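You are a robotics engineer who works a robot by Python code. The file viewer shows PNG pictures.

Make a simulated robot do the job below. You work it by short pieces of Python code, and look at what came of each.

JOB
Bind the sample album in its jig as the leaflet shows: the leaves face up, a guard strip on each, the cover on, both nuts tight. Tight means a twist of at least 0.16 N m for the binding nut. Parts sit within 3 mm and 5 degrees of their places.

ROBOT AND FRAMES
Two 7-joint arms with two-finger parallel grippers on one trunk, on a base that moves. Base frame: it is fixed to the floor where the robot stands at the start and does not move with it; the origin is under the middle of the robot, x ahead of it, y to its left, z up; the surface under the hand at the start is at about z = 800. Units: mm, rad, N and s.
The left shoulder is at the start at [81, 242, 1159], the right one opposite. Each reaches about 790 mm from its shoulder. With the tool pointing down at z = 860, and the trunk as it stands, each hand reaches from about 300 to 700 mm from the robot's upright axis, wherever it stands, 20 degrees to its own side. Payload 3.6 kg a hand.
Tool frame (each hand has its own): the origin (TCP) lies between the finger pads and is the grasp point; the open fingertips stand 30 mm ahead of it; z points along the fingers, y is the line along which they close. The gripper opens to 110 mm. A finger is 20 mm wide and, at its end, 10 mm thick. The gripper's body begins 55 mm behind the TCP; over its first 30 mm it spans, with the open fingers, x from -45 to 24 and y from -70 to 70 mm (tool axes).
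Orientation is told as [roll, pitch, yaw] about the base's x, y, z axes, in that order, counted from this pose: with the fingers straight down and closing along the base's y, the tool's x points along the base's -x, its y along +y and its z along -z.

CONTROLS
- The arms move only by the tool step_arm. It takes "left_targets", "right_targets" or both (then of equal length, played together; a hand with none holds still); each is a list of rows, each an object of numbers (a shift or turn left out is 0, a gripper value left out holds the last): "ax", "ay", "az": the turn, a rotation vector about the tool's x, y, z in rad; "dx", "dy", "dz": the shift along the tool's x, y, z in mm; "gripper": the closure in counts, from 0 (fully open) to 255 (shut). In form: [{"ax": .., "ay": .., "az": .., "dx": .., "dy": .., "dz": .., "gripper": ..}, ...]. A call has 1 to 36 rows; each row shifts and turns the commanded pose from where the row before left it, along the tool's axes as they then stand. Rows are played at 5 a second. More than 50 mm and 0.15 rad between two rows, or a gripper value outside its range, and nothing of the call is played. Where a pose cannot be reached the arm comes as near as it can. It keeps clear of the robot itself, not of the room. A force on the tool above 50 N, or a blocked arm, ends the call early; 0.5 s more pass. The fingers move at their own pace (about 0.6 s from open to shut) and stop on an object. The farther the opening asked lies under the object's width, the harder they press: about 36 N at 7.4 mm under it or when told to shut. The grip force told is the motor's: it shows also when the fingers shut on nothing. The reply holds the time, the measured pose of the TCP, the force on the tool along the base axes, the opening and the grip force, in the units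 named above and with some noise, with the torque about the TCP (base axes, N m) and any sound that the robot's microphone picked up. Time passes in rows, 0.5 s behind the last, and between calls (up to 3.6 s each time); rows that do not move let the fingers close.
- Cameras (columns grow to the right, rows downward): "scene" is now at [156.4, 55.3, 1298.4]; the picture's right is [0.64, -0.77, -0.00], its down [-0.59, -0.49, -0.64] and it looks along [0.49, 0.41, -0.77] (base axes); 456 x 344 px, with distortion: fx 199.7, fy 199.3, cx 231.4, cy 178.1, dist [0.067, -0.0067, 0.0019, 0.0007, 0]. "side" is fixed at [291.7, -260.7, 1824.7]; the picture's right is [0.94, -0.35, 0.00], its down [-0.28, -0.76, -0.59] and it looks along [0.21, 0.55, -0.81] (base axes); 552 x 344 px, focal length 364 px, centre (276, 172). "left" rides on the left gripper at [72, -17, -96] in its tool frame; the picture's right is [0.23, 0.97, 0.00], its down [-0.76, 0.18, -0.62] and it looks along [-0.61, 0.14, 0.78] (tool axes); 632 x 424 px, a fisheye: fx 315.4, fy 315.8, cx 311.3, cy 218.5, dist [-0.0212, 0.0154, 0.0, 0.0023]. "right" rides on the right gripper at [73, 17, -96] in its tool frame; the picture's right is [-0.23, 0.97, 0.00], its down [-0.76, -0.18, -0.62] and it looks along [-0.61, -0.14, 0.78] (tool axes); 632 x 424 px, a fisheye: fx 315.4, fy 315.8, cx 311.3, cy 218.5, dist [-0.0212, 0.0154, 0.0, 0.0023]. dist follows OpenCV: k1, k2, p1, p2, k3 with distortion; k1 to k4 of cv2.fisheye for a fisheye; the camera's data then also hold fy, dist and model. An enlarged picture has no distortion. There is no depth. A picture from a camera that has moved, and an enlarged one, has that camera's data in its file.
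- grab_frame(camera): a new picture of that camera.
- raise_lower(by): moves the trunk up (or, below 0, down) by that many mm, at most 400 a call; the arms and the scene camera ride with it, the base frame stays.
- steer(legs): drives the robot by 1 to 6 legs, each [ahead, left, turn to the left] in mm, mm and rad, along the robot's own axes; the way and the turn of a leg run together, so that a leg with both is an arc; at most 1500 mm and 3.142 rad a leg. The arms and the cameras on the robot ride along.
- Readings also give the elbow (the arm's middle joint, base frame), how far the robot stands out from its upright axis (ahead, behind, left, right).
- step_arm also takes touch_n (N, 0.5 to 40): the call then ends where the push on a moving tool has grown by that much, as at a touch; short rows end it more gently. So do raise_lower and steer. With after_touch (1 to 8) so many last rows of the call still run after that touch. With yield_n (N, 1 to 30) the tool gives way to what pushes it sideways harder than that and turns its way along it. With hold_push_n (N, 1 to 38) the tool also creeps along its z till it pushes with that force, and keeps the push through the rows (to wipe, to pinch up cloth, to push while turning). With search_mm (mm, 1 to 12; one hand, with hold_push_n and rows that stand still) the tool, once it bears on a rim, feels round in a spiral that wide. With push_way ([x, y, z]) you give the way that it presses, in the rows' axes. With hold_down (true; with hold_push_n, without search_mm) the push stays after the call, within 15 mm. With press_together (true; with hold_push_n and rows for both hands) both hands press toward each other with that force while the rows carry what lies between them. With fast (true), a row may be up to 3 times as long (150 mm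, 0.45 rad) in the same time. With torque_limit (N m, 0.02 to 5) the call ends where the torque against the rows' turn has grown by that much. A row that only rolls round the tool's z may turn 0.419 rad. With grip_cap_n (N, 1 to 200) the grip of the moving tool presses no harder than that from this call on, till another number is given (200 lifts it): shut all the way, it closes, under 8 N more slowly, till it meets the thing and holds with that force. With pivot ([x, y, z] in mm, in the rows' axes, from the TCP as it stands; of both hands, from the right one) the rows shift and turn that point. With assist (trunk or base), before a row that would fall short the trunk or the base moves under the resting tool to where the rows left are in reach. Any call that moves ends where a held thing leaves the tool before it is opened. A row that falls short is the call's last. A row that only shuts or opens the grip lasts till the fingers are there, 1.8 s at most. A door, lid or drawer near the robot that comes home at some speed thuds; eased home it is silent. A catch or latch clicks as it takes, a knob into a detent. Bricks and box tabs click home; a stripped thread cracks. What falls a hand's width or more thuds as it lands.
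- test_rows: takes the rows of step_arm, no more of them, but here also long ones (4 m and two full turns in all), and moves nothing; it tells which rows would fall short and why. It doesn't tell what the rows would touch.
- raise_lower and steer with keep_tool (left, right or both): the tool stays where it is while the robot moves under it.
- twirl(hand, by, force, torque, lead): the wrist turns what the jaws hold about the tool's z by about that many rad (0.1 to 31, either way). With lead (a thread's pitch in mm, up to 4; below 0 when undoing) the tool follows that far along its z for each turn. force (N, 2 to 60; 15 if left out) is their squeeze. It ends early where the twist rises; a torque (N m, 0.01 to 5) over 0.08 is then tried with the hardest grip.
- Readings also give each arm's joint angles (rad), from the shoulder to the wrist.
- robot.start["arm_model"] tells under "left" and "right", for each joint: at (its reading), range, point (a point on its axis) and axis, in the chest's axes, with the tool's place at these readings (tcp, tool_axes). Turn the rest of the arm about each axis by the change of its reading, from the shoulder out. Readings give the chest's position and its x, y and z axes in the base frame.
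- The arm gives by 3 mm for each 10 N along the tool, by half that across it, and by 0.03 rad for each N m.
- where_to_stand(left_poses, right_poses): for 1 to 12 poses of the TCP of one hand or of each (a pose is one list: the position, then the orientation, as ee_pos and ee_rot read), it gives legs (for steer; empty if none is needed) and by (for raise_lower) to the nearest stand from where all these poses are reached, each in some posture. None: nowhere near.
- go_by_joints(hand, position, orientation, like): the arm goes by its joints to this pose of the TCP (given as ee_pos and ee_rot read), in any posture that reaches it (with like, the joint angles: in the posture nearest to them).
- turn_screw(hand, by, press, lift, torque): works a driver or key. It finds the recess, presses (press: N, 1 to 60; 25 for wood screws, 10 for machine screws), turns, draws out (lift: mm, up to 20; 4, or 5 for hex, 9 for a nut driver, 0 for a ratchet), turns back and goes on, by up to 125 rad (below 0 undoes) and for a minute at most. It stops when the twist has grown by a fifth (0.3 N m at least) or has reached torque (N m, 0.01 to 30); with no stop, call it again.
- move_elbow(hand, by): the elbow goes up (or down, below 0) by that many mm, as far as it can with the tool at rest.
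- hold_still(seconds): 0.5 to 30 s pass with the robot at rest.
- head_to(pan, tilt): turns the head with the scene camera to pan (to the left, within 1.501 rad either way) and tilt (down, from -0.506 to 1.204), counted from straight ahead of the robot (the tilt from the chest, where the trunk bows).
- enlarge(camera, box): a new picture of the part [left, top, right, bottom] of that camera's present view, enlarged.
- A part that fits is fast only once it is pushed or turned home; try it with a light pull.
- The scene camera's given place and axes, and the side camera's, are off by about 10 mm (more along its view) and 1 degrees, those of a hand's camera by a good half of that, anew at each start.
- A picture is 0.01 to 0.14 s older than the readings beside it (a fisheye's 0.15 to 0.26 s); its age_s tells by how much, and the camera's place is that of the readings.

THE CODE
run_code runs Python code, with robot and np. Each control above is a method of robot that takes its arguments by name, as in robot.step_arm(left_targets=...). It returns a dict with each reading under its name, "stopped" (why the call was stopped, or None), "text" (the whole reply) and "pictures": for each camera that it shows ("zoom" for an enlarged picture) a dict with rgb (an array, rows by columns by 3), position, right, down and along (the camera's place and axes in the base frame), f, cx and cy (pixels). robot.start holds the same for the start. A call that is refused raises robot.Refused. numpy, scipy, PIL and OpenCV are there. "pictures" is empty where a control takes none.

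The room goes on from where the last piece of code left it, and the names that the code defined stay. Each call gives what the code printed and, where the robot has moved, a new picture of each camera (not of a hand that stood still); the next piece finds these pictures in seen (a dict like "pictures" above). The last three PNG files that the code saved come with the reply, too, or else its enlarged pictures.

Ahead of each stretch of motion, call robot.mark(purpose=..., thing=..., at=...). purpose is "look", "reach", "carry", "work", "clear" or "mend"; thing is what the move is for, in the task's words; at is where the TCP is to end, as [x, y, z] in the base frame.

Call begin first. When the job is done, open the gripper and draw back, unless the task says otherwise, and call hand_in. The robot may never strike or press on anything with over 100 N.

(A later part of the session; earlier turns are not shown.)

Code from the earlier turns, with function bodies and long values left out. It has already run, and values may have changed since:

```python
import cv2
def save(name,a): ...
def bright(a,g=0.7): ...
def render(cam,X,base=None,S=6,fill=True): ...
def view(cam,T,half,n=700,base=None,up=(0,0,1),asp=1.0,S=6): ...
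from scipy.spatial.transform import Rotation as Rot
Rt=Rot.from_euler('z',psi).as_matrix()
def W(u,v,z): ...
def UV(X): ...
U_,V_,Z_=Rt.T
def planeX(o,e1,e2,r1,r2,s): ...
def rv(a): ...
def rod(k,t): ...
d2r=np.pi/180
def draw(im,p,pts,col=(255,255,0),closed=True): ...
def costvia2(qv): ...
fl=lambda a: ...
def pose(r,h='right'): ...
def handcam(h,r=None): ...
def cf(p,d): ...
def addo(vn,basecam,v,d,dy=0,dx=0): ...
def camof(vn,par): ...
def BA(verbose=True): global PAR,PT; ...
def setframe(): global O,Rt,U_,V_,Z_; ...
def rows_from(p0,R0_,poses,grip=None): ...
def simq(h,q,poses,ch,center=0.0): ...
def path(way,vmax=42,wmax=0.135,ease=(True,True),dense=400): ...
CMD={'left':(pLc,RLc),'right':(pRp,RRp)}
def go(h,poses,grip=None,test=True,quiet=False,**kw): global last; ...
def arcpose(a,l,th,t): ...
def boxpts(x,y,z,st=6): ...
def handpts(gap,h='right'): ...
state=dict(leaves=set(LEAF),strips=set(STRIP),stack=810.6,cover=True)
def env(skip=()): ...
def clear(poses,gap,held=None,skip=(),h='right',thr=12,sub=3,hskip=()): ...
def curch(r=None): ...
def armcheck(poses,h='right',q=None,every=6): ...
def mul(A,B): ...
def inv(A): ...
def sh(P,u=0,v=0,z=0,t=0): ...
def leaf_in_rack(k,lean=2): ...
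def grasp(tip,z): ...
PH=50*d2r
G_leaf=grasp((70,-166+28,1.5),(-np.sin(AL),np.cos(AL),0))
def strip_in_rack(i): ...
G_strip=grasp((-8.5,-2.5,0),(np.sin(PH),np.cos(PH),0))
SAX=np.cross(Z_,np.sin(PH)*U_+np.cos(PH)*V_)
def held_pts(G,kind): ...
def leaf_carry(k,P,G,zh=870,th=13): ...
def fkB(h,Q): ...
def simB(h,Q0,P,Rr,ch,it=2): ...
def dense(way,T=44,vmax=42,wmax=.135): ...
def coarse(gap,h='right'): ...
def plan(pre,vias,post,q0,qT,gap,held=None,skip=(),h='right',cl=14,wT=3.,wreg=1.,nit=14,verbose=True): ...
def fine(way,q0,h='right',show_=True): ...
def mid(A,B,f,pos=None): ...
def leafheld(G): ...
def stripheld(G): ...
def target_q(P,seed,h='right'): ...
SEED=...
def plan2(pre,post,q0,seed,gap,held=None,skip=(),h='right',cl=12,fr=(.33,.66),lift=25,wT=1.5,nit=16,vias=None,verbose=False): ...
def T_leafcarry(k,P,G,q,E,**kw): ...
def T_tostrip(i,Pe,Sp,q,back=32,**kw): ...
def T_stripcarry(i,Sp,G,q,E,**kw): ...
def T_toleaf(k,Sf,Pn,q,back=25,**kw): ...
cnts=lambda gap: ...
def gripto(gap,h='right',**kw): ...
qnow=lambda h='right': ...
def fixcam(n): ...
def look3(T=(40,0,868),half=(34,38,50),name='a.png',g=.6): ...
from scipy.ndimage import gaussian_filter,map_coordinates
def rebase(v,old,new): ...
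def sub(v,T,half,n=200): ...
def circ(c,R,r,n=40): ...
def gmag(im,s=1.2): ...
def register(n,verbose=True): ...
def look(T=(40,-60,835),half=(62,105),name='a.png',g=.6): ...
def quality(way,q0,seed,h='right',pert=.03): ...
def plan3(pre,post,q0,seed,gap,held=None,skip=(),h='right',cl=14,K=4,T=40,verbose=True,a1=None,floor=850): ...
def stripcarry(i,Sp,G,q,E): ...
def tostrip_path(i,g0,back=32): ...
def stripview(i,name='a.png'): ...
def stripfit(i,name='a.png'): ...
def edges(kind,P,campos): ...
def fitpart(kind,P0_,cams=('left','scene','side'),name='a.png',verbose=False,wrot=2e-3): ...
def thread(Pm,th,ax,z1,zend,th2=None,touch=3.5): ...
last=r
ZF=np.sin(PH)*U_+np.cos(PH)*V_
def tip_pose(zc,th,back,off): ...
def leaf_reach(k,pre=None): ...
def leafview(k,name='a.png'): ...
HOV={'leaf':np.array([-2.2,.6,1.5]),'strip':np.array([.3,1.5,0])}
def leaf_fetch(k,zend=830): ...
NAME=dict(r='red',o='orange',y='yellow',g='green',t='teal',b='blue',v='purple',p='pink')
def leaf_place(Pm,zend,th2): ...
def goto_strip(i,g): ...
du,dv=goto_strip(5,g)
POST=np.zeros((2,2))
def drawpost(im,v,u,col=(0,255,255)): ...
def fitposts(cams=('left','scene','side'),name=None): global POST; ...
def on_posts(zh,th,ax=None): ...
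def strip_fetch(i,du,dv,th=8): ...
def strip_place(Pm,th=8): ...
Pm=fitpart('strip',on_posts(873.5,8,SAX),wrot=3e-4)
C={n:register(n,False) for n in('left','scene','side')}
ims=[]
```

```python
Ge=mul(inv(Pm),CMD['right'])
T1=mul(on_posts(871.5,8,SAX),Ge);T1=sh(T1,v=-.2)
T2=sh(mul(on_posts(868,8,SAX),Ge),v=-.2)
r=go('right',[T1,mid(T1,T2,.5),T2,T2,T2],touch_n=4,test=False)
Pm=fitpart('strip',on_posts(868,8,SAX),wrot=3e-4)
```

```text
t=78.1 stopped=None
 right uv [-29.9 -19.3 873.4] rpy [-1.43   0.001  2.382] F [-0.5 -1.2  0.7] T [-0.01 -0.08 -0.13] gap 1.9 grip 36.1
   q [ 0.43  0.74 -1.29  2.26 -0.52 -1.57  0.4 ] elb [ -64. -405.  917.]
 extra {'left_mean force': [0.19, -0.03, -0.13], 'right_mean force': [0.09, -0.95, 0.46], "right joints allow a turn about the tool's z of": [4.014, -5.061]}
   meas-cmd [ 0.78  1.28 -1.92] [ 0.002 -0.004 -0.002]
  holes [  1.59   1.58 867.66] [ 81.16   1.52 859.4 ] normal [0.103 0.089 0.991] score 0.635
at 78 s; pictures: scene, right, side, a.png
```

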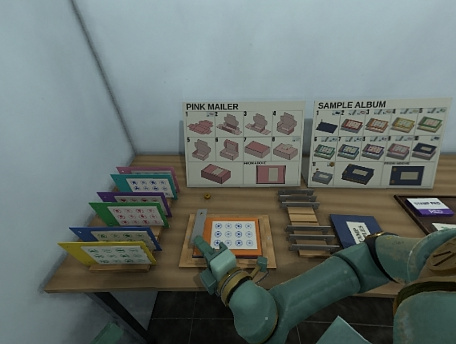

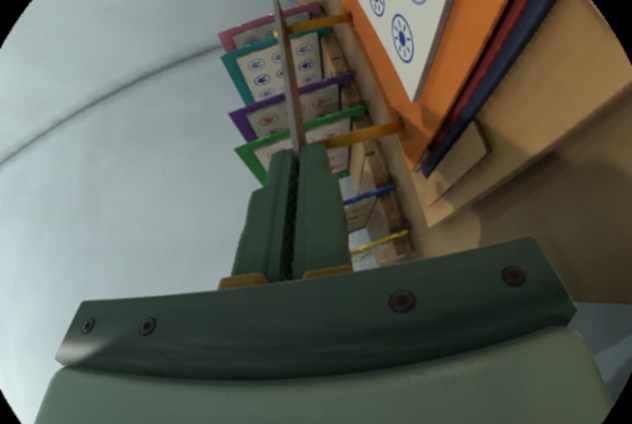

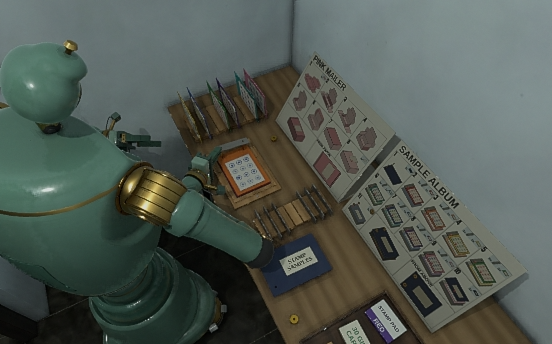

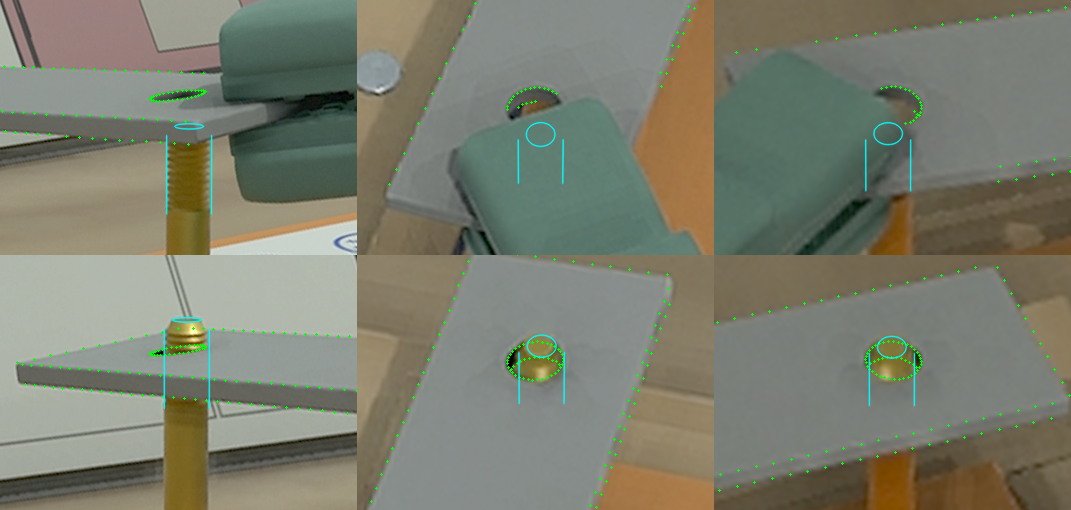

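```python
Ge=mul(inv(Pm),CMD['right'])
T1=mul(on_posts(867.3,8,SAX),Ge);T2=mul(on_posts(853,8,SAX),Ge)
r=go('right',[T1]+path([T1,T2],vmax=4)+[T2,T2],touch_n=5,test=False)
Pm=fitpart('strip',on_posts(853,8,SAX),wrot=3e-4)
```

```text
t=80.1 stopped=None
 right uv [-30.8 -20.6 859.2] rpy [-1.425 -0.003  2.394] F [ 0.1 -0.4 -1. ] T [ 0.02 -0.05 -0.03] gap 1.9 grip 36.1
   q [ 0.42  0.74 -1.3   2.22 -0.55 -1.54  0.43] elb [ -67. -407.  918.]
 extra {'left_mean force': [0.23, -0.05, 0.42], 'right_mean force': [-0.31, 0.1, 0.19], "right joints allow a turn about the tool's z of": [4.014, -4.887]}
   meas-cmd [ 0.48  0.98 -1.58] [ 0.003 -0.001  0.009]
  holes [  0.34   0.47 852.21] [ 79.83   1.12 843.24] normal [0.111 0.091 0.99 ] score 0.637
at 80 s; pictures: scene, right, side, a.png
```

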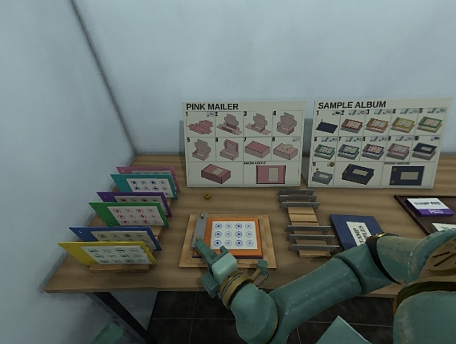

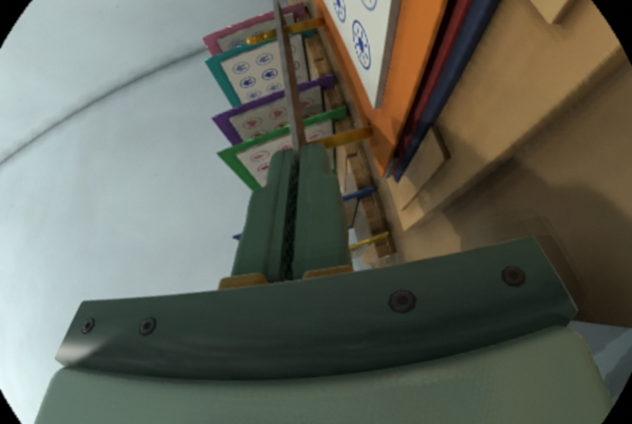

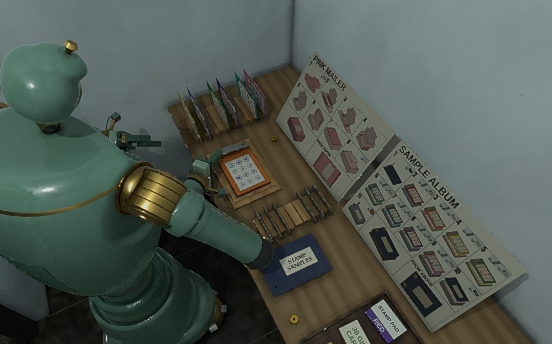

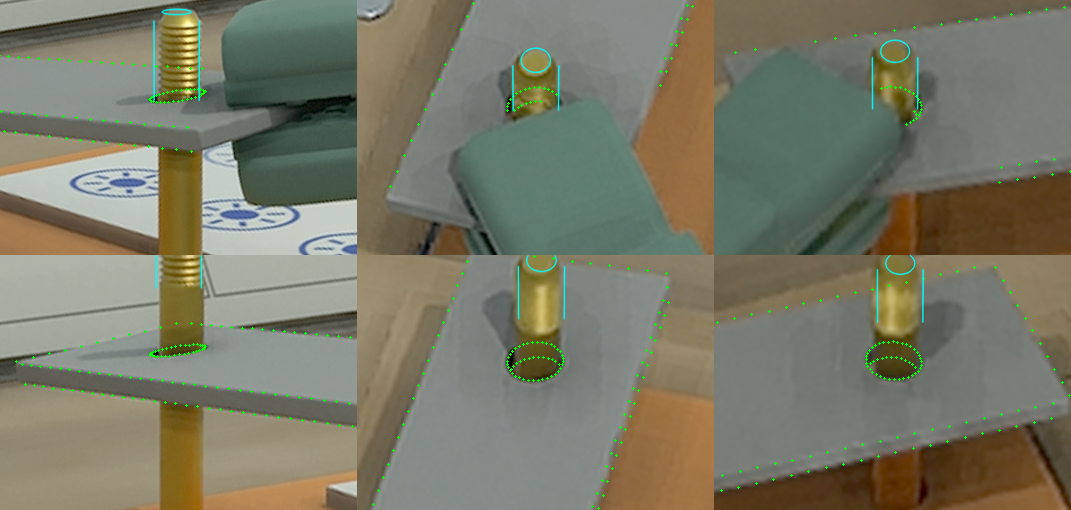

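```python
def strip_lower(Pm):
    A=CMD['right'];tipc=A[0]+30*A[1][:,2];z_act=UV(mul(Pm,(np.array([-8.5,-2.5,0]),np.eye(3)))[0])[2]
    th=np.degrees(np.arcsin(-A[1][2,2]));zc=state['stack']+14.2;th2=th
    while zc+85*np.sin(th2*d2r)-58*np.cos(th2*d2r)<807.5: th2+=.5
    R=rod(SAX,(th2-th)*d2r)@A[1];Pf=(tipc+(zc-z_act)*Z_-max(0,3.5*(th2-8)/14)*ZF-30*R[:,2],R);print('  tip z %.1f -> %.1f pitch %.1f -> %.1f'%(z_act,zc,th,th2))
    pp=[A]+(path([A,Pf],vmax=5,ease=(False,True)) if z_act-zc>1 else [])
    r=go('right',pp+[pp[-1]],grip=cnts(6.5),touch_n=7)
    return fitpart('strip',on_posts(state['stack']+12.5,7.5,SAX),wrot=1e-4)
Pw=strip_lower(Pm);look(T=(30,-20,835),half=(55,75),name='b.png')
```

```text
tip z 853.4 -> 831.9 pitch 8.5 -> 21.0
t=81.9 stopped=None
 right uv [-31.7 -22.5 844. ] rpy [-1.207  0.     2.392] F [-0.2 -0.8  1. ] T [-0.03  0.02  0.01] gap 6.1 grip 0.0
   q [ 0.41  0.74 -1.23  2.28 -0.25 -1.57  0.29] elb [ -66. -409.  920.]
 extra {"right joints allow a turn about the tool's z of": [3.84, -4.712]}
   meas-cmd [ 0.87  0.09 -1.62] [ 0.001 -0.003  0.008]
  holes [ -0.41   0.1  831.16] [ 79.16   0.49 822.91] normal [0.102 0.133 0.986] score 0.581
at 82 s; pictures: scene, right, side, a.png, b.png
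```

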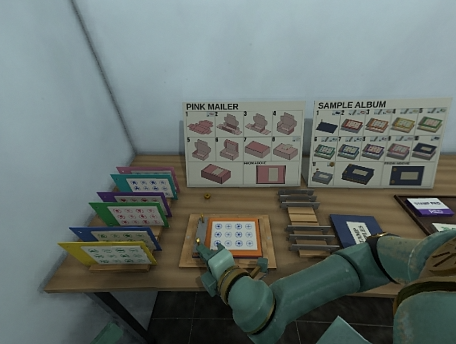

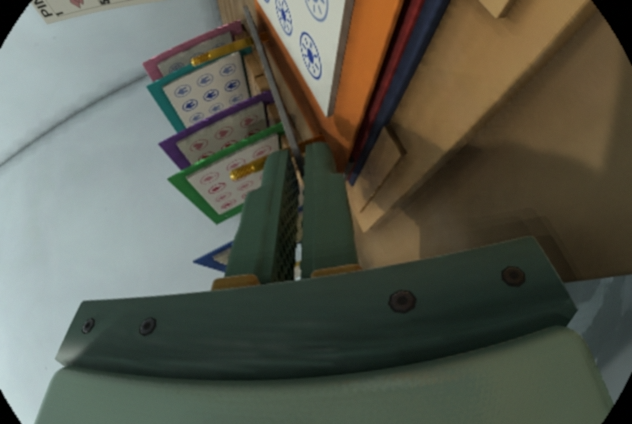

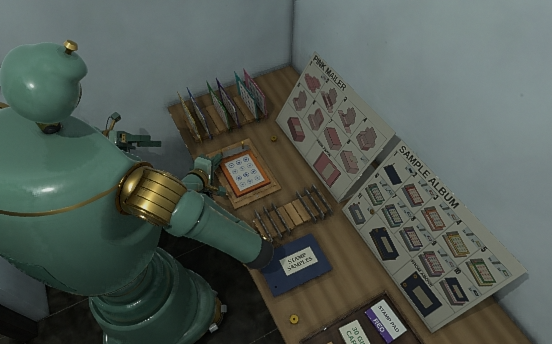

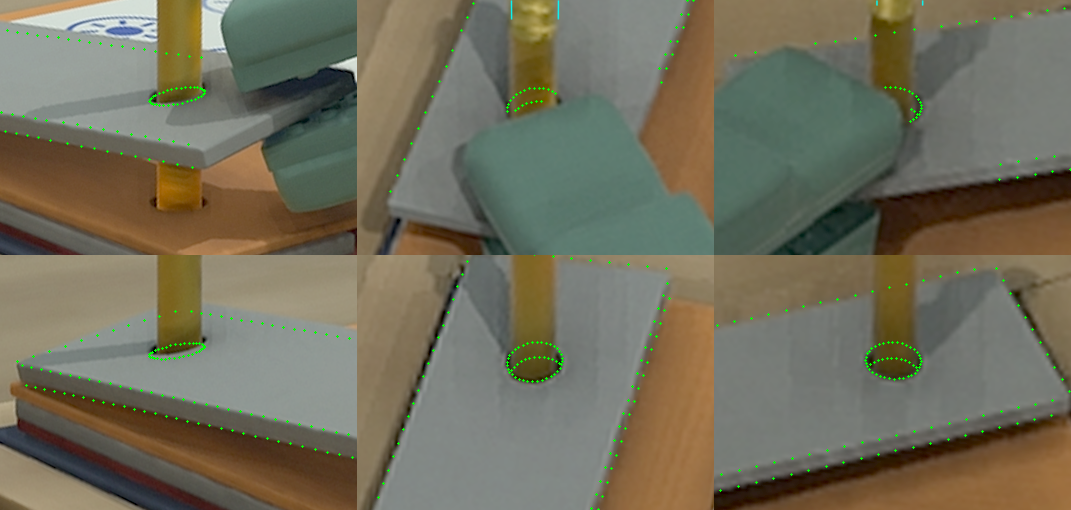

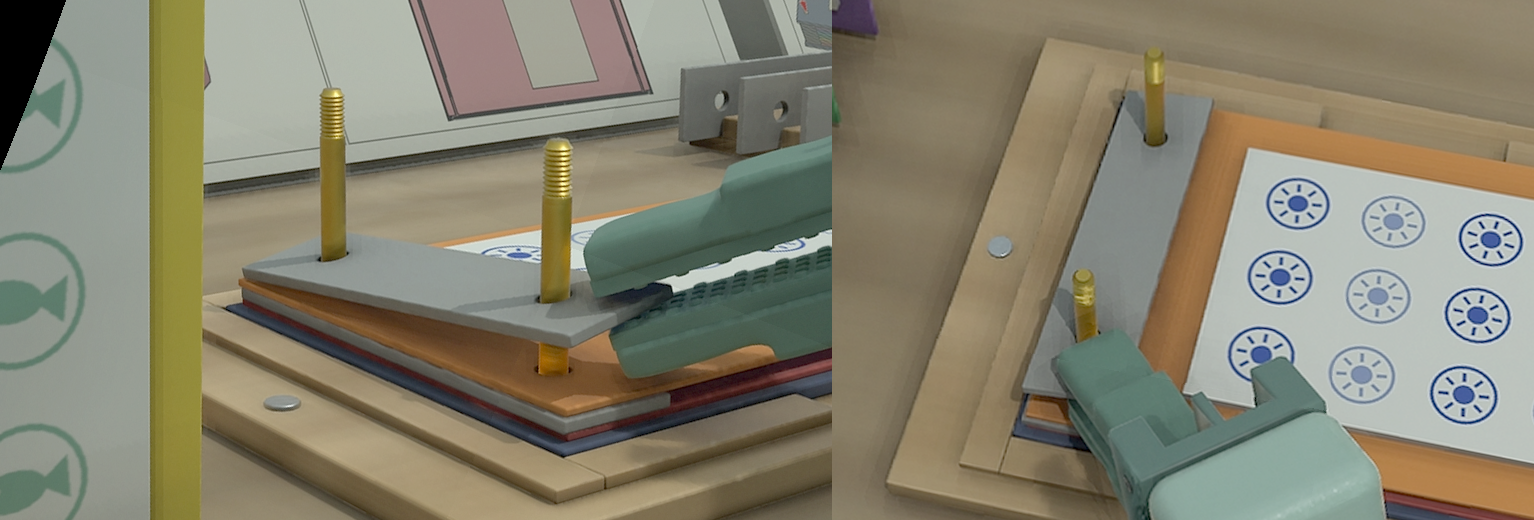

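```python
HIST=[]
def go(h,poses,grip=None,test=True,quiet=False,**kw):
    global last
    if grip is not None and np.isscalar(grip): grip=[grip]*len(poses)
    start=CMD[h];rows=rows_from(*start,poses,grip)
    if test and len(rows)<=36:
        t=robot.test_rows(**{h+'_targets':rows})['text']
        if 'every row is in reach' not in t: raise RuntimeError(t)
    for i in range(0,len(rows),36):
        r=robot.step_arm(**{h+'_targets':rows[i:i+36]},**kw)
        if r['stopped'] is not None:
            p,R=pose(r,h);L=[start]+list(poses);best=None
            for a,b in zip(L[:-1],L[1:]):
                d=b[0]-a[0];f=np.clip((p-a[0])@d/(d@d+1e-9),0,1);c=mid(a,b,f);e=np.linalg.norm(c[0]-p)
                if best is None or e<best[0]: best=(e,c)
            CMD[h]=best[1] if best[0]<4 else (p,R);break
        CMD[h]=poses[min(i+36,len(rows))-1]
    last=r;p,R=pose(r,h);e=np.r_[(p-CMD[h][0])@Rt,Rot.from_matrix(R@CMD[h][1].T).as_rotvec()@Rt];HIST.append((h,e))
    if not quiet or r['stopped'] is not None:
        print('t=%.1f %s tcp %s F %s gap %.1f q %s err %s %s'%(r['t'],r['stopped'] or '',UV(p).round(1),(np.array(r.get(h+'_mean force',r[h+'_ft_force']))@Rt).round(1),r[h+'_finger_gap'],np.array(r[h+'_joint angles']).round(2),e[:3].round(1),e[3:].round(3)))
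    return r
def gripto(gap,h='right',**kw):
    global last
    r=robot.step_arm(**{h+'_targets':[dict(gripper=255. if gap<=0 else cnts(gap))]},**kw);last=r
    print('t=%.1f grip: gap %.1f force %.1f F %s'%(r['t'],r[h+'_finger_gap'],r[h+'_finger_force'],(np.array(r.get(h+'_mean force',r[h+'_ft_force']))@Rt).round(1)));return r
A=CMD['right'];CMD['right']=(A[0]+Rt@[0,.5,-1.8],rv(Rt@[0,0,.005])@A[1])
def to_leaf(k):
    A=CMD['right'];Bk=(A[0]-22*ZF+3*Z_,A[1]);state['stack']+=2.9
    p0=path([A,Bk],vmax=12,ease=(True,False))
    Pn=mul(leaf_in_rack(k),G_leaf)
    w=plan3([A,Bk],[sh(Pn,t=-52),sh(Pn,t=-40)],qnow(),SEED['Pn'],21,skip=('leaf_'+k,),cl=14)[:-1]
    s,info=quality(w+[Pn],qnow(),SEED['Pn']);print('  quality',np.round(info,2));assert info[0]>.15 and info[1]<.9
    p1=path(w[1:],vmax=38,wmax=.125,ease=(True,False));p2=path([w[-1],Pn],vmax=20,ease=(False,True))
    cl=clear(p1+p2,21,skip=('leaf_'+k,),thr=8);print('  ',cl);assert all(v[0]>2.5 or v[1]<2 for v in cl.values())
    robot.mark(purpose='clear',thing='guard strip',at=fl(Bk[0]))
    r=go('right',p0,grip=cnts(9.6),quiet=True);assert r['stopped'] is None
    robot.mark(purpose='reach',thing=NAME[k]+' leaf',at=fl(Pn[0]))
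    r=go('right',p1+p2,grip=[cnts(9.6)]*2+[cnts(21)]*(len(p1+p2)-2));assert r['stopped'] is None
    leafview(k);look(T=(30,-20,835),half=(55,75),name='b.png')
to_leaf('y')
```

```text
plan3 cost 5.7 its 15 smin 0.26 [[-44, -7, 867], [-18, 23, 892], [-11, 46, 896], [-34, 58, 909], [-42, 50, 924]]
  quality [ 0.27  0.35  0.18 20.  ]
   {('finger', 'stack'): (6.1, 0), ('finger', 'leaf_b_hi'): (5.1, 21)}
t=87.9  tcp [-42.3 103.3 903.5] F [-0.2 -0.3  1.2] gap 21.0 q [ 1.47  0.77 -1.94  2.1  -0.26 -0.6  -1.33] err [ 0.5 -0.8 -1.1] [ 0.003  0.004 -0.003]
at 88 s; pictures: scene, right, side, a.png, b.png
```

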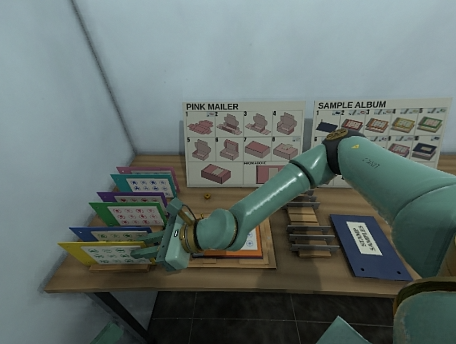

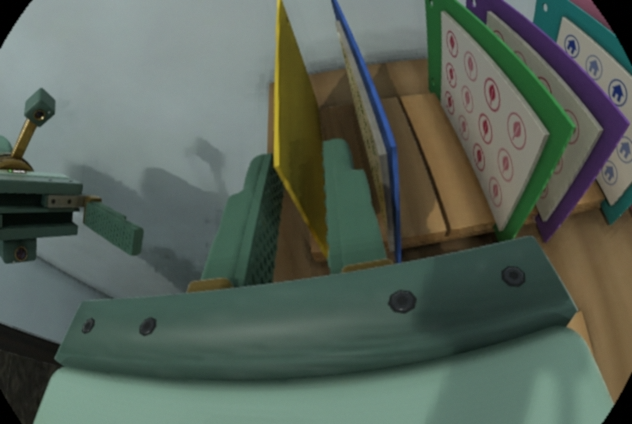

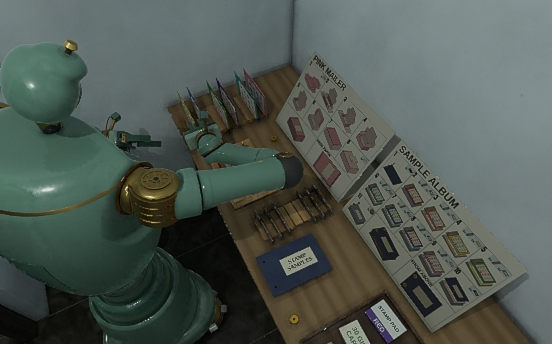

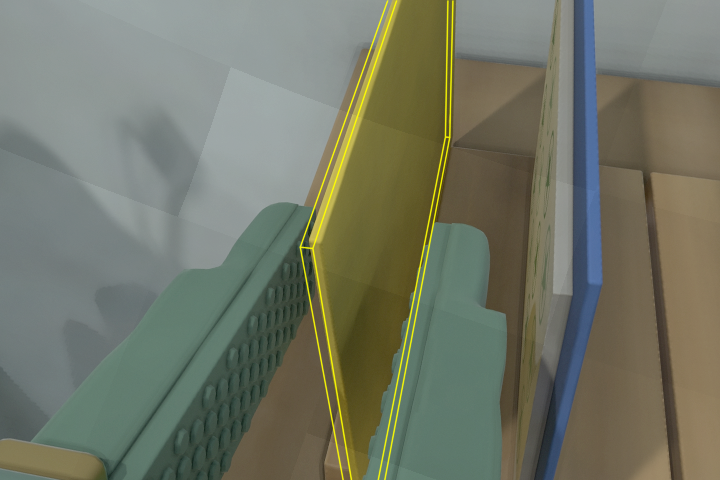

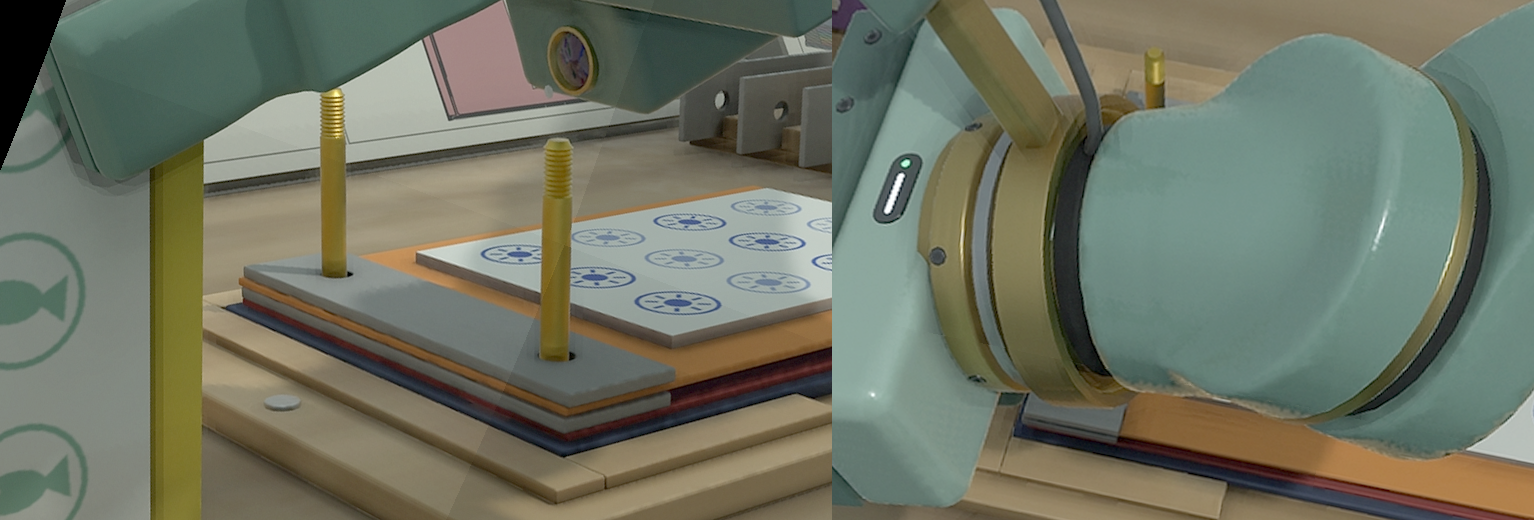

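```python
def fitposts(use=(('left',0),('scene',0),('side',0),('left',80),('scene',80),('side',80)),zr={},name=None):
    global POST
    C={n:register(n,False) for n in {a for a,b in use}};A=[];b=[];wt=[];ims=[]
    for n,u in use:
        c0=W(u,0,0);s=np.cross(c0+858*Z_-C[n]['position'],Z_);s/=np.linalg.norm(s)
        z0,z1=zr.get(n,(862,min(856,max(state['stack']+4,846))))
        X=planeX(c0,s,Z_,(-7,7),(z0,z1),12);im=render(n,X,C[n]);f=np.sqrt(im.astype(np.float32)/255);sg=2.2 if n=='left' else 3.5
        g=np.sqrt(sum(gaussian_filter(f[...,c],(6,sg),order=(0,1))**2 for c in range(3)));pr=np.sqrt(g).mean(0)
        xs=np.arange(-1.6,1.6,.02);sc=np.interp((xs+7-2.95)*12,np.arange(len(pr)),pr)+np.interp((xs+7+2.95)*12,np.arange(len(pr)),pr);d=xs[sc.argmax()]
        e=s@Rt;A.append([e[0],e[1]*(u==0),e[1]*(u==80)]);b.append(d);wt.append(dict(left=1,scene=.7,side=.5)[n])
        im=cv2.resize(bright(im,.6),(168,168));ims.append(im)
        for k in(1,-1): cv2.line(im,(int((d+7+k*2.95)*12),0),(int((d+7+k*2.95)*12),80),(0,255,255),1)
    A+=[[0,1,-1],[1,0,0]];b+=[0,POST[0,0]];wt+=[.2,.05]
    A,b,wt=np.array(A),np.array(b),np.array(wt);x=np.linalg.lstsq(A*wt[:,None],b*wt,rcond=None)[0];POST=np.array([[x[0],x[1]],[x[0],x[2]]])
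    print('  posts u %.2f v %.2f %.2f res'%tuple(x),(A@x-b)[:-2].round(2))
    if name: save(name,np.hstack(ims))
fitposts(use=(('left',0),('left',80),('scene',80)),zr=dict(left=(852,835)),name='b.png')
Pm=leaf_fetch('y')
```

```text
posts u -1.20 v 0.83 0.66 res [ 0.01 -0.02  0.01]
t=88.9 grip: gap 3.9 force 36.0 F [0.2 0.3 0.6]
  quality [ 0.31  0.23  0.26 18.  ]
   {('held', 'lrack'): (1.7, 0)}
t=93.3  tcp [  78.  -160.7  914.2] F [ 0.2 -0.3 -0.5] gap 3.9 q [ 1.08  1.48 -1.54  1.75 -0.3   1.09 -0.81] err [ 0.5 -0.9 -0.6] [-0.001 -0.    -0.005]
  holes [  0.22   0.16 872.75] [ 80.22  -0.1  872.84] normal [-0.     0.234  0.972] score 0.760
at 93 s; pictures: scene, right, side, b.png, a.png
```

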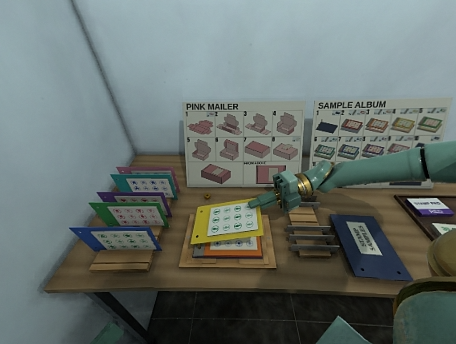

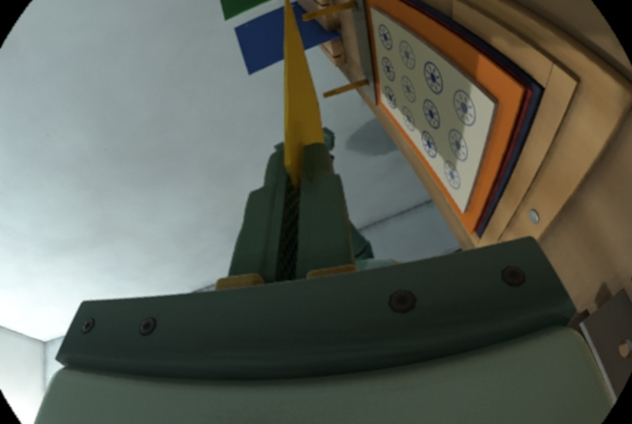

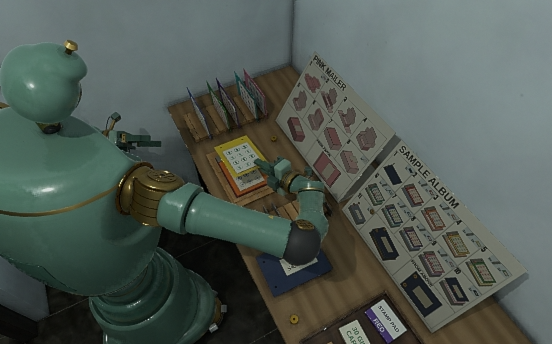

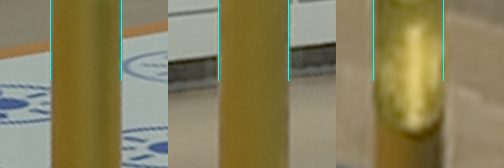

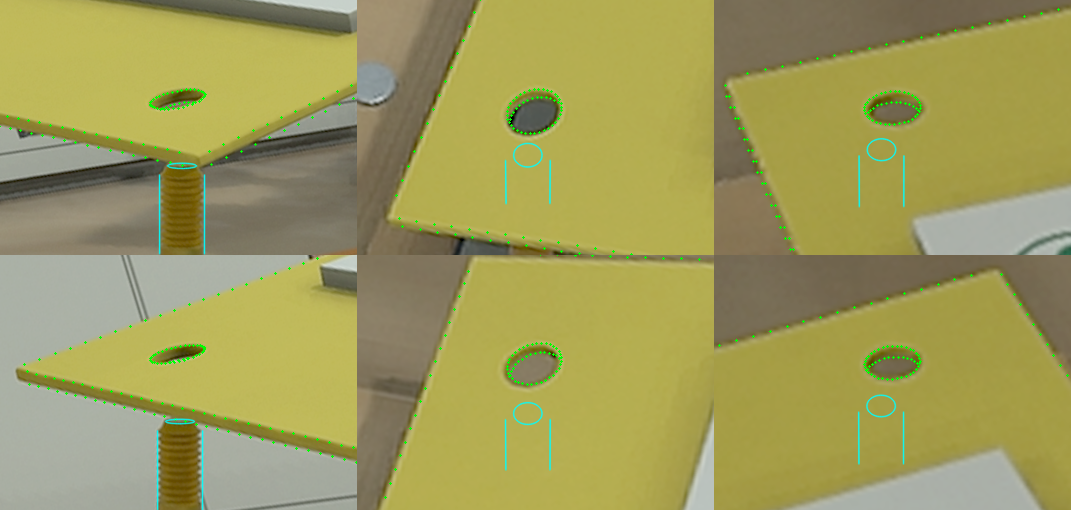

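```python
def holeerr(P):
    a=UV(P[0])[:2]-POST[0];b=UV(P[0]+P[1]@[80,0,0])[:2]-[80,0]-POST[1];m=(a[0]+b[0])/2;return np.array([m,a[1],b[1]])
def thread2(kind,Pm,th,ax,z1,zend,th2=None,touch=4.5):
    th2=th if th2 is None else th2
    if np.abs(holeerr(Pm)).max()>.45:
        Ge=mul(inv(Pm),CMD['right']);T=mul(on_posts(z1,th,ax),Ge)
        r=go('right',path([CMD['right'],T],vmax=4,ease=(False,False))+[T,T],touch_n=touch,quiet=True);assert r['stopped'] is None
        Pm=fitpart(kind,on_posts(z1,th,ax),wrot=1e-3);print('  left over',holeerr(Pm).round(2));assert np.abs(holeerr(Pm)).max()<2
    Ge=mul(inv(Pm),CMD['right']);z0=UV(Pm[0])[2]
    T1=mul(on_posts(min(z0-.8,z1+1),th,ax),Ge);T2=mul(on_posts(max(z1-(12 if kind!='strip' else 18),zend+1),th,ax),Ge);T3=mul(on_posts(zend,th2,ax),Ge)
    pp=[T1]+path([T1,T2,T3],vmax=5);print('  ',clear(pp[-1:],4,thr=6))
    return go('right',pp+[pp[-1]],touch_n=touch)
def leaf_place(Pm,zend,th2):
    r=thread2('leaf',Pm,13.3,None,868.2,zend,th2,touch=5);assert r['stopped'] is None
    return leaf_release(zend,th2)
def leaf_release(zend,th2):
    Pc=fitpart('leaf',on_posts(zend,th2),name='b.png');assert abs(UV(Pc[0])[2]-zend)<3.5
    ztip=UV(mul(Pc,(np.array([70,-138,1.4]),np.eye(3)))[0])[2]
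    g=float(min(88,2*((ztip-state['stack']-3)/np.cos(th2*d2r)-11)));print('  tip z %.1f open to %.0f'%(ztip,g))
    robot.mark(purpose='clear',thing='leaf',at=fl(sh(CMD['right'],t=-32)[0]))
    n=max(2,int(np.ceil(g/23)));r=go('right',[CMD['right']]*n,grip=[cnts(x) for x in np.linspace(4,g,n+1)[1:]],test=False,quiet=True);return g
def goto_strip(i,g):
    Sp,pp,gaps=tostrip_path(i,g);robot.mark(purpose='reach',thing='guard strip',at=fl(Sp[0]))
    r=go('right',pp+[pp[-1]],grip=[cnts(x) for x in gaps+[15]]);state['stack']+=1.8;look(name='c.png');fitposts();return stripfit(i,name='d.png')
g=leaf_place(Pm,831,16)
du,dv=goto_strip(3,g);print(du,dv)
```

```text
holes [ -1.18   1.25 867.36] [ 78.82   1.72 867.57] normal [-0.004  0.227  0.974] score 0.776
  left over [0.01 0.42 1.06]
   {}
t=97.0 stopped in row 9 (right hand): the force on the tool changed by as much as was asked; the commanded pose now lies on the row's line, as far along as the tool got tcp [  74.6 -160.2  884.3] F [ 0.9 -0.4  2.3] gap 4.0 q [ 1.03  1.43 -1.56  1.7  -0.28  1.07 -0.86] err [-0.6 -1.6 -0.3] [ 0.01   0.001 -0.003]
Traceback (most recent call last):
  File "code80", line 26, in <module>
    g=leaf_place(Pm,831,16)
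  File "code80", line 15, in leaf_place
    r=thread2('leaf',Pm,13.3,None,868.2,zend,th2,touch=5);assert r['stopped'] is None
                                                                 ^^^^^^^^^^^^^^^^^^^^
AssertionError
at 97 s; pictures: scene, right, side, a.png
```

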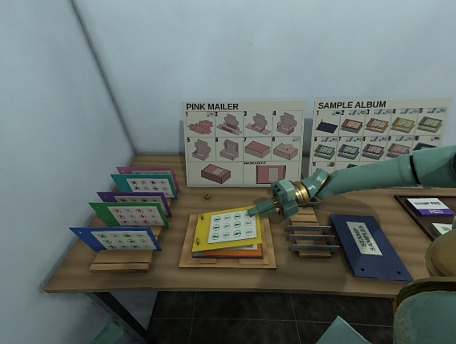

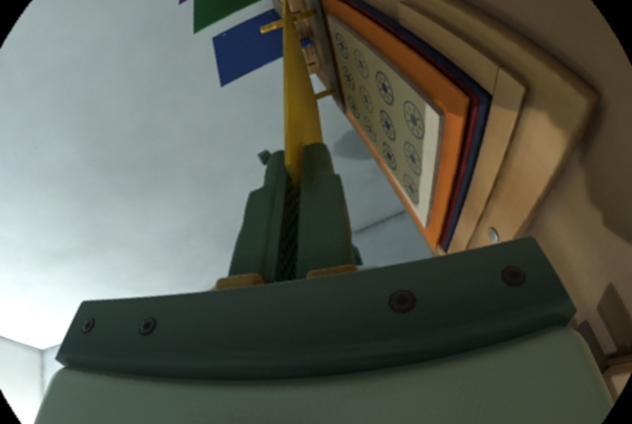

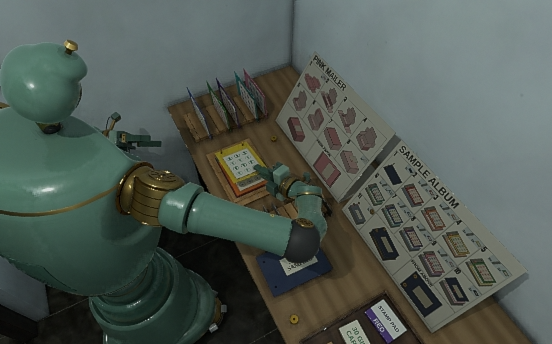

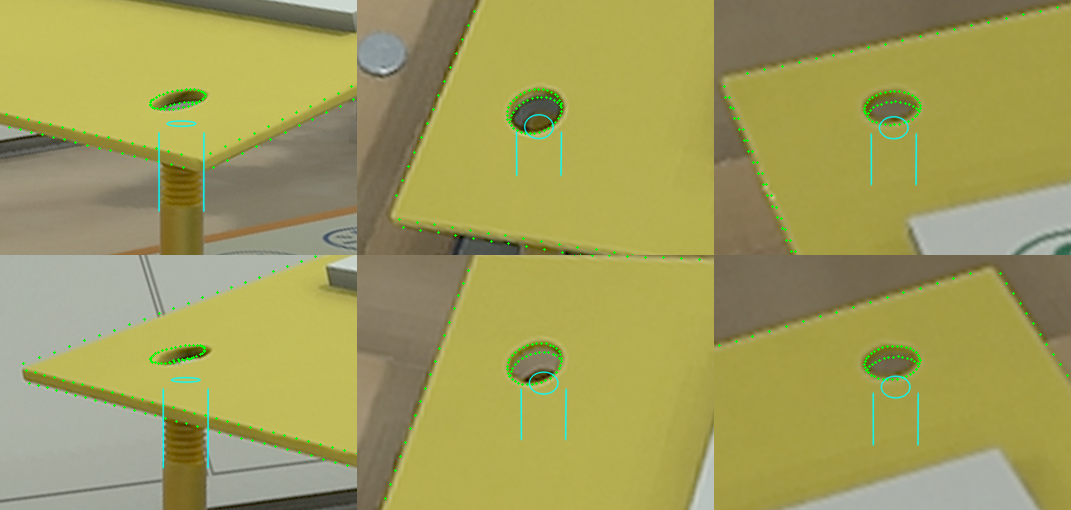

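```python
Pc=fitpart('leaf',on_posts(838,15.3),wrot=3e-4);look(name='b.png')
```

```text
holes [ -1.31   0.99 840.89] [ 78.69   0.4  840.64] normal [0.005 0.244 0.97 ] score 0.702
at 97 s; pictures: a.png, b.png
```

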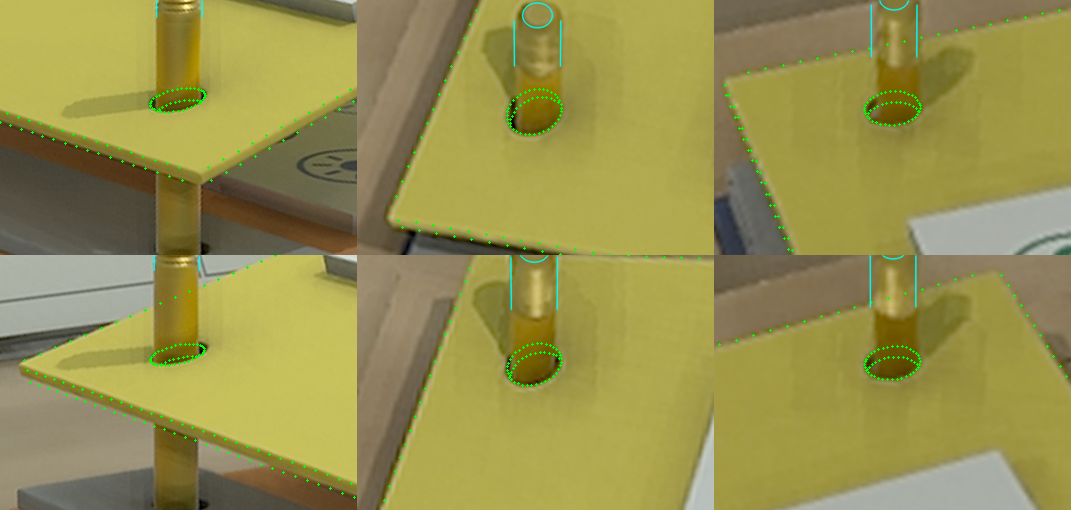

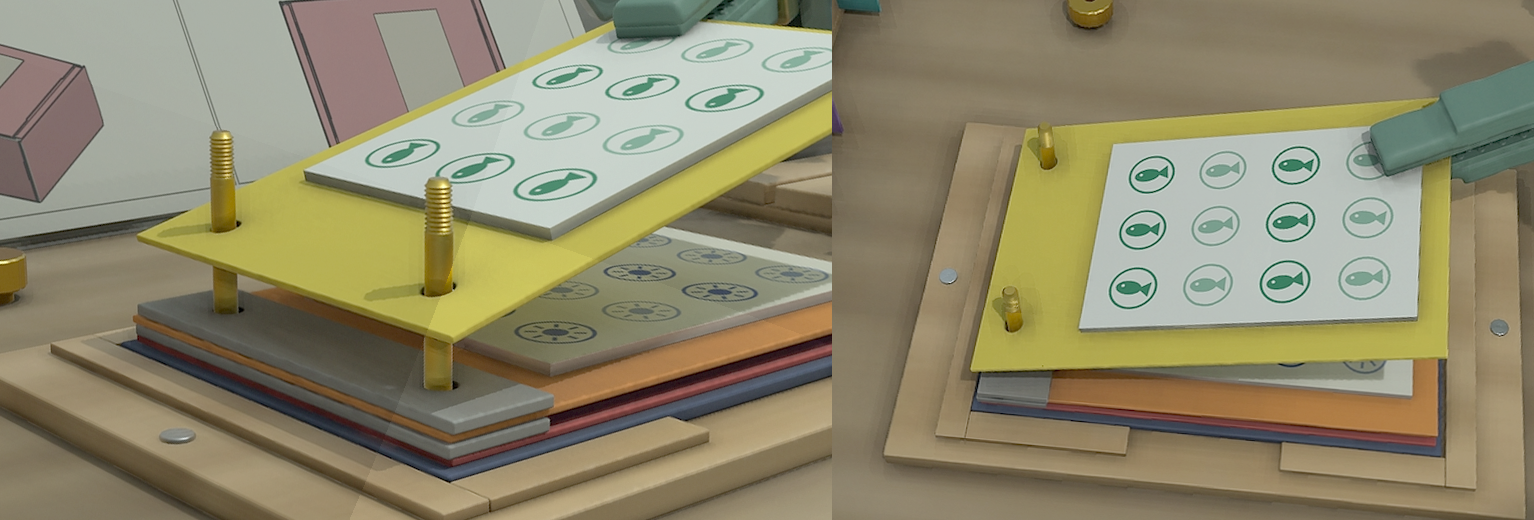

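```python
g=leaf_release(840.8,14.1)
du,dv=goto_strip(3,g);print(du,dv)
```

```text
holes [ -1.33   1.   840.93] [ 78.67   0.38 840.66] normal [0.005 0.245 0.97 ] score 0.697
  tip z 875.9 open to 86
  rows 16 margins [1.79 0.59 0.64 0.73 2.42 1.64 0.55] dq/row 0.17 elb zmin 1112 end [ 1.18  1.9  -1.92  1.79 -0.38  0.87 -2.45]
{('finger', 'stack'): (5.6, 0)}
t=101.9  tcp [  65.3 -402.4  868. ] F [ 0.3  0.9 -0.6] gap 14.7 q [ 1.14  1.98 -1.85  1.78 -0.45  0.97 -2.44] err [-0.2 -2.9  1.9] [-0.01  -0.003 -0.006]
  posts u -0.78 v 0.69 0.73 res [ 0.02  0.   -0.31 -0.12  0.22 -0.02]
  strip seen du -0.55 dv -3.80; reading-cmd [-0.19 -2.89  1.93]
-0.36382021820387267 -0.9124258344858402
at 102 s; pictures: scene, right, side, b.png, c.png, d.png
```

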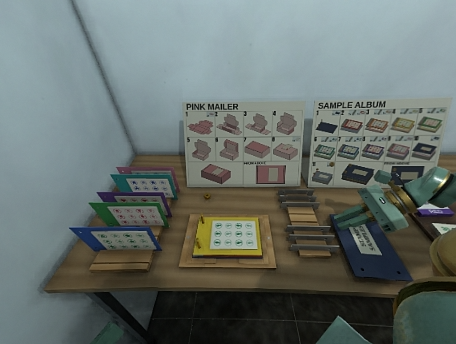

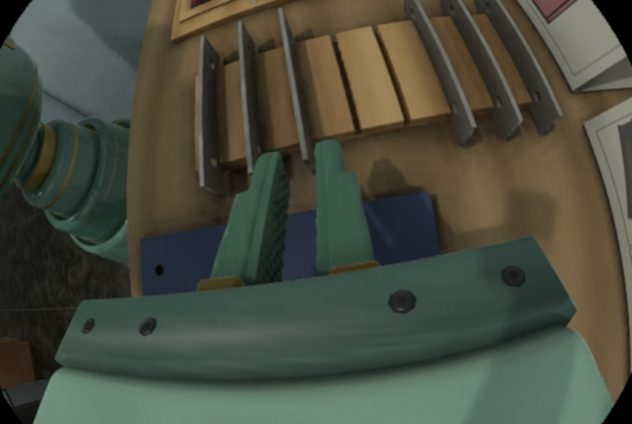

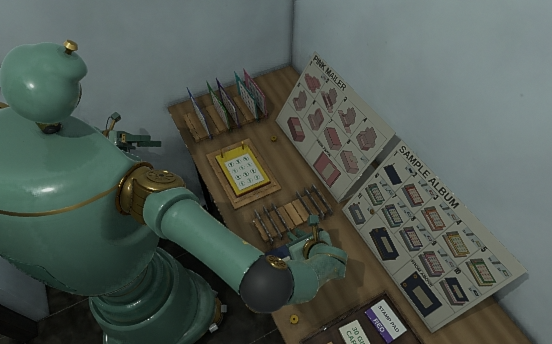

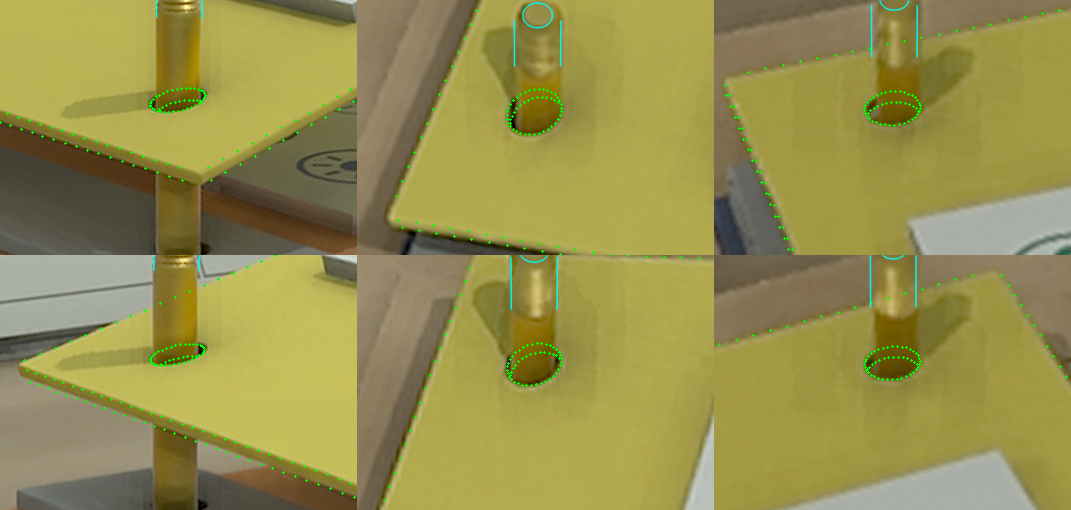

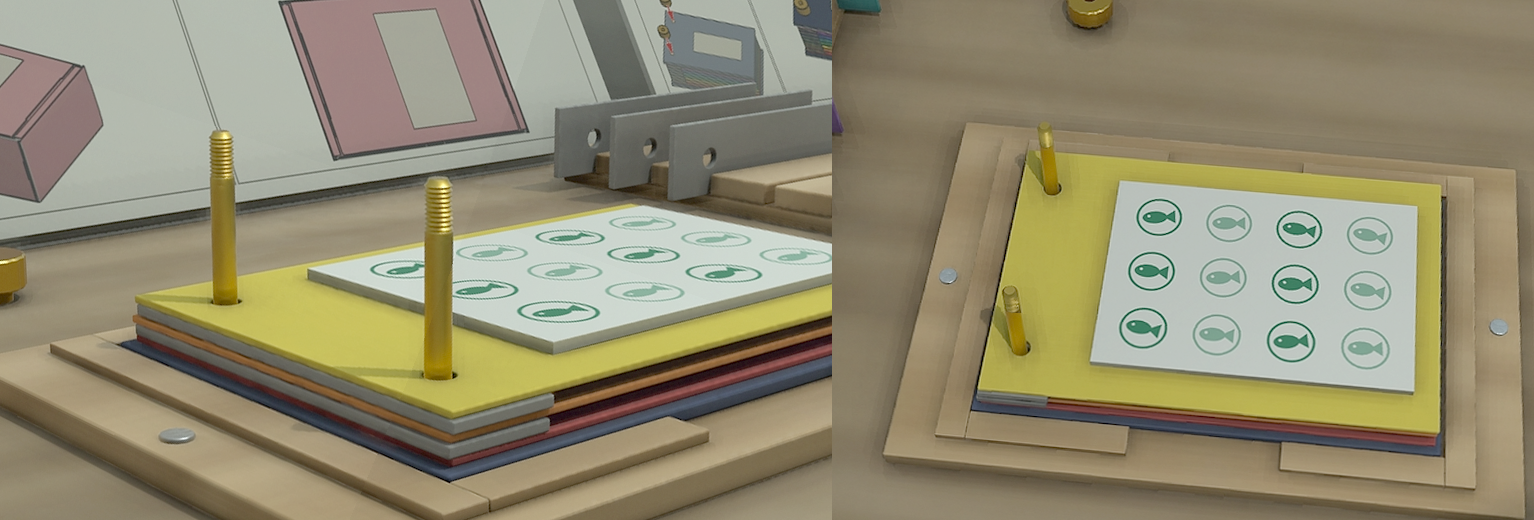

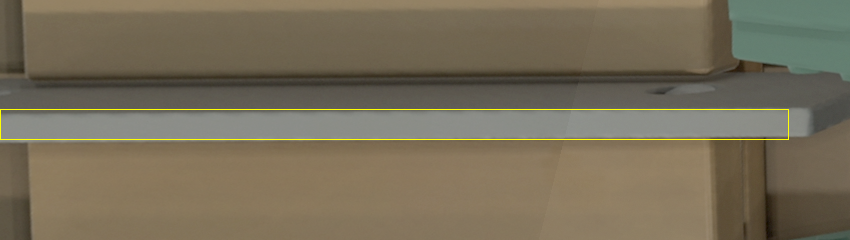

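```python
c=register('scene',False);X=planeX(W(0,0,833),V_,U_,(-235,-385),(230,-10),4);a=bright(render('scene',X,c),.6)
for v in(-245.5,-365): cv2.line(a,(int((-235-v)*4),0),(int((-235-v)*4),960),(255,255,0),1)
hc=handcam('right');b=bright(render('right',X,hc),.6)
for v in(-245.5,-365): cv2.line(b,(int((-235-v)*4),0),(int((-235-v)*4),960),(255,255,0),1)
save('a.png',np.hstack([a,b]))
for h,e in HIST: print(e.round(3))
print(last['chest position'],last['robot x, y, heading'])
```

```text
[ 0.245  1.172  0.385  0.001 -0.003  0.004]
[ 0.48  -0.833 -1.147  0.003  0.004 -0.003]
[ 0.495 -0.866 -0.646 -0.001 -0.    -0.005]
[ 0.861 -0.774 -0.428  0.003 -0.001  0.004]
[-0.601 -1.572 -0.294  0.01   0.001 -0.003]
[-0.753 -1.151 -0.694 -0.006  0.003 -0.004]
[-0.186 -2.888  1.933 -0.01  -0.003 -0.006]
[29.4, 375.2, 1161.5] [-18.8, 334.3, 0.765]
at 102 s; pictures: a.png
```

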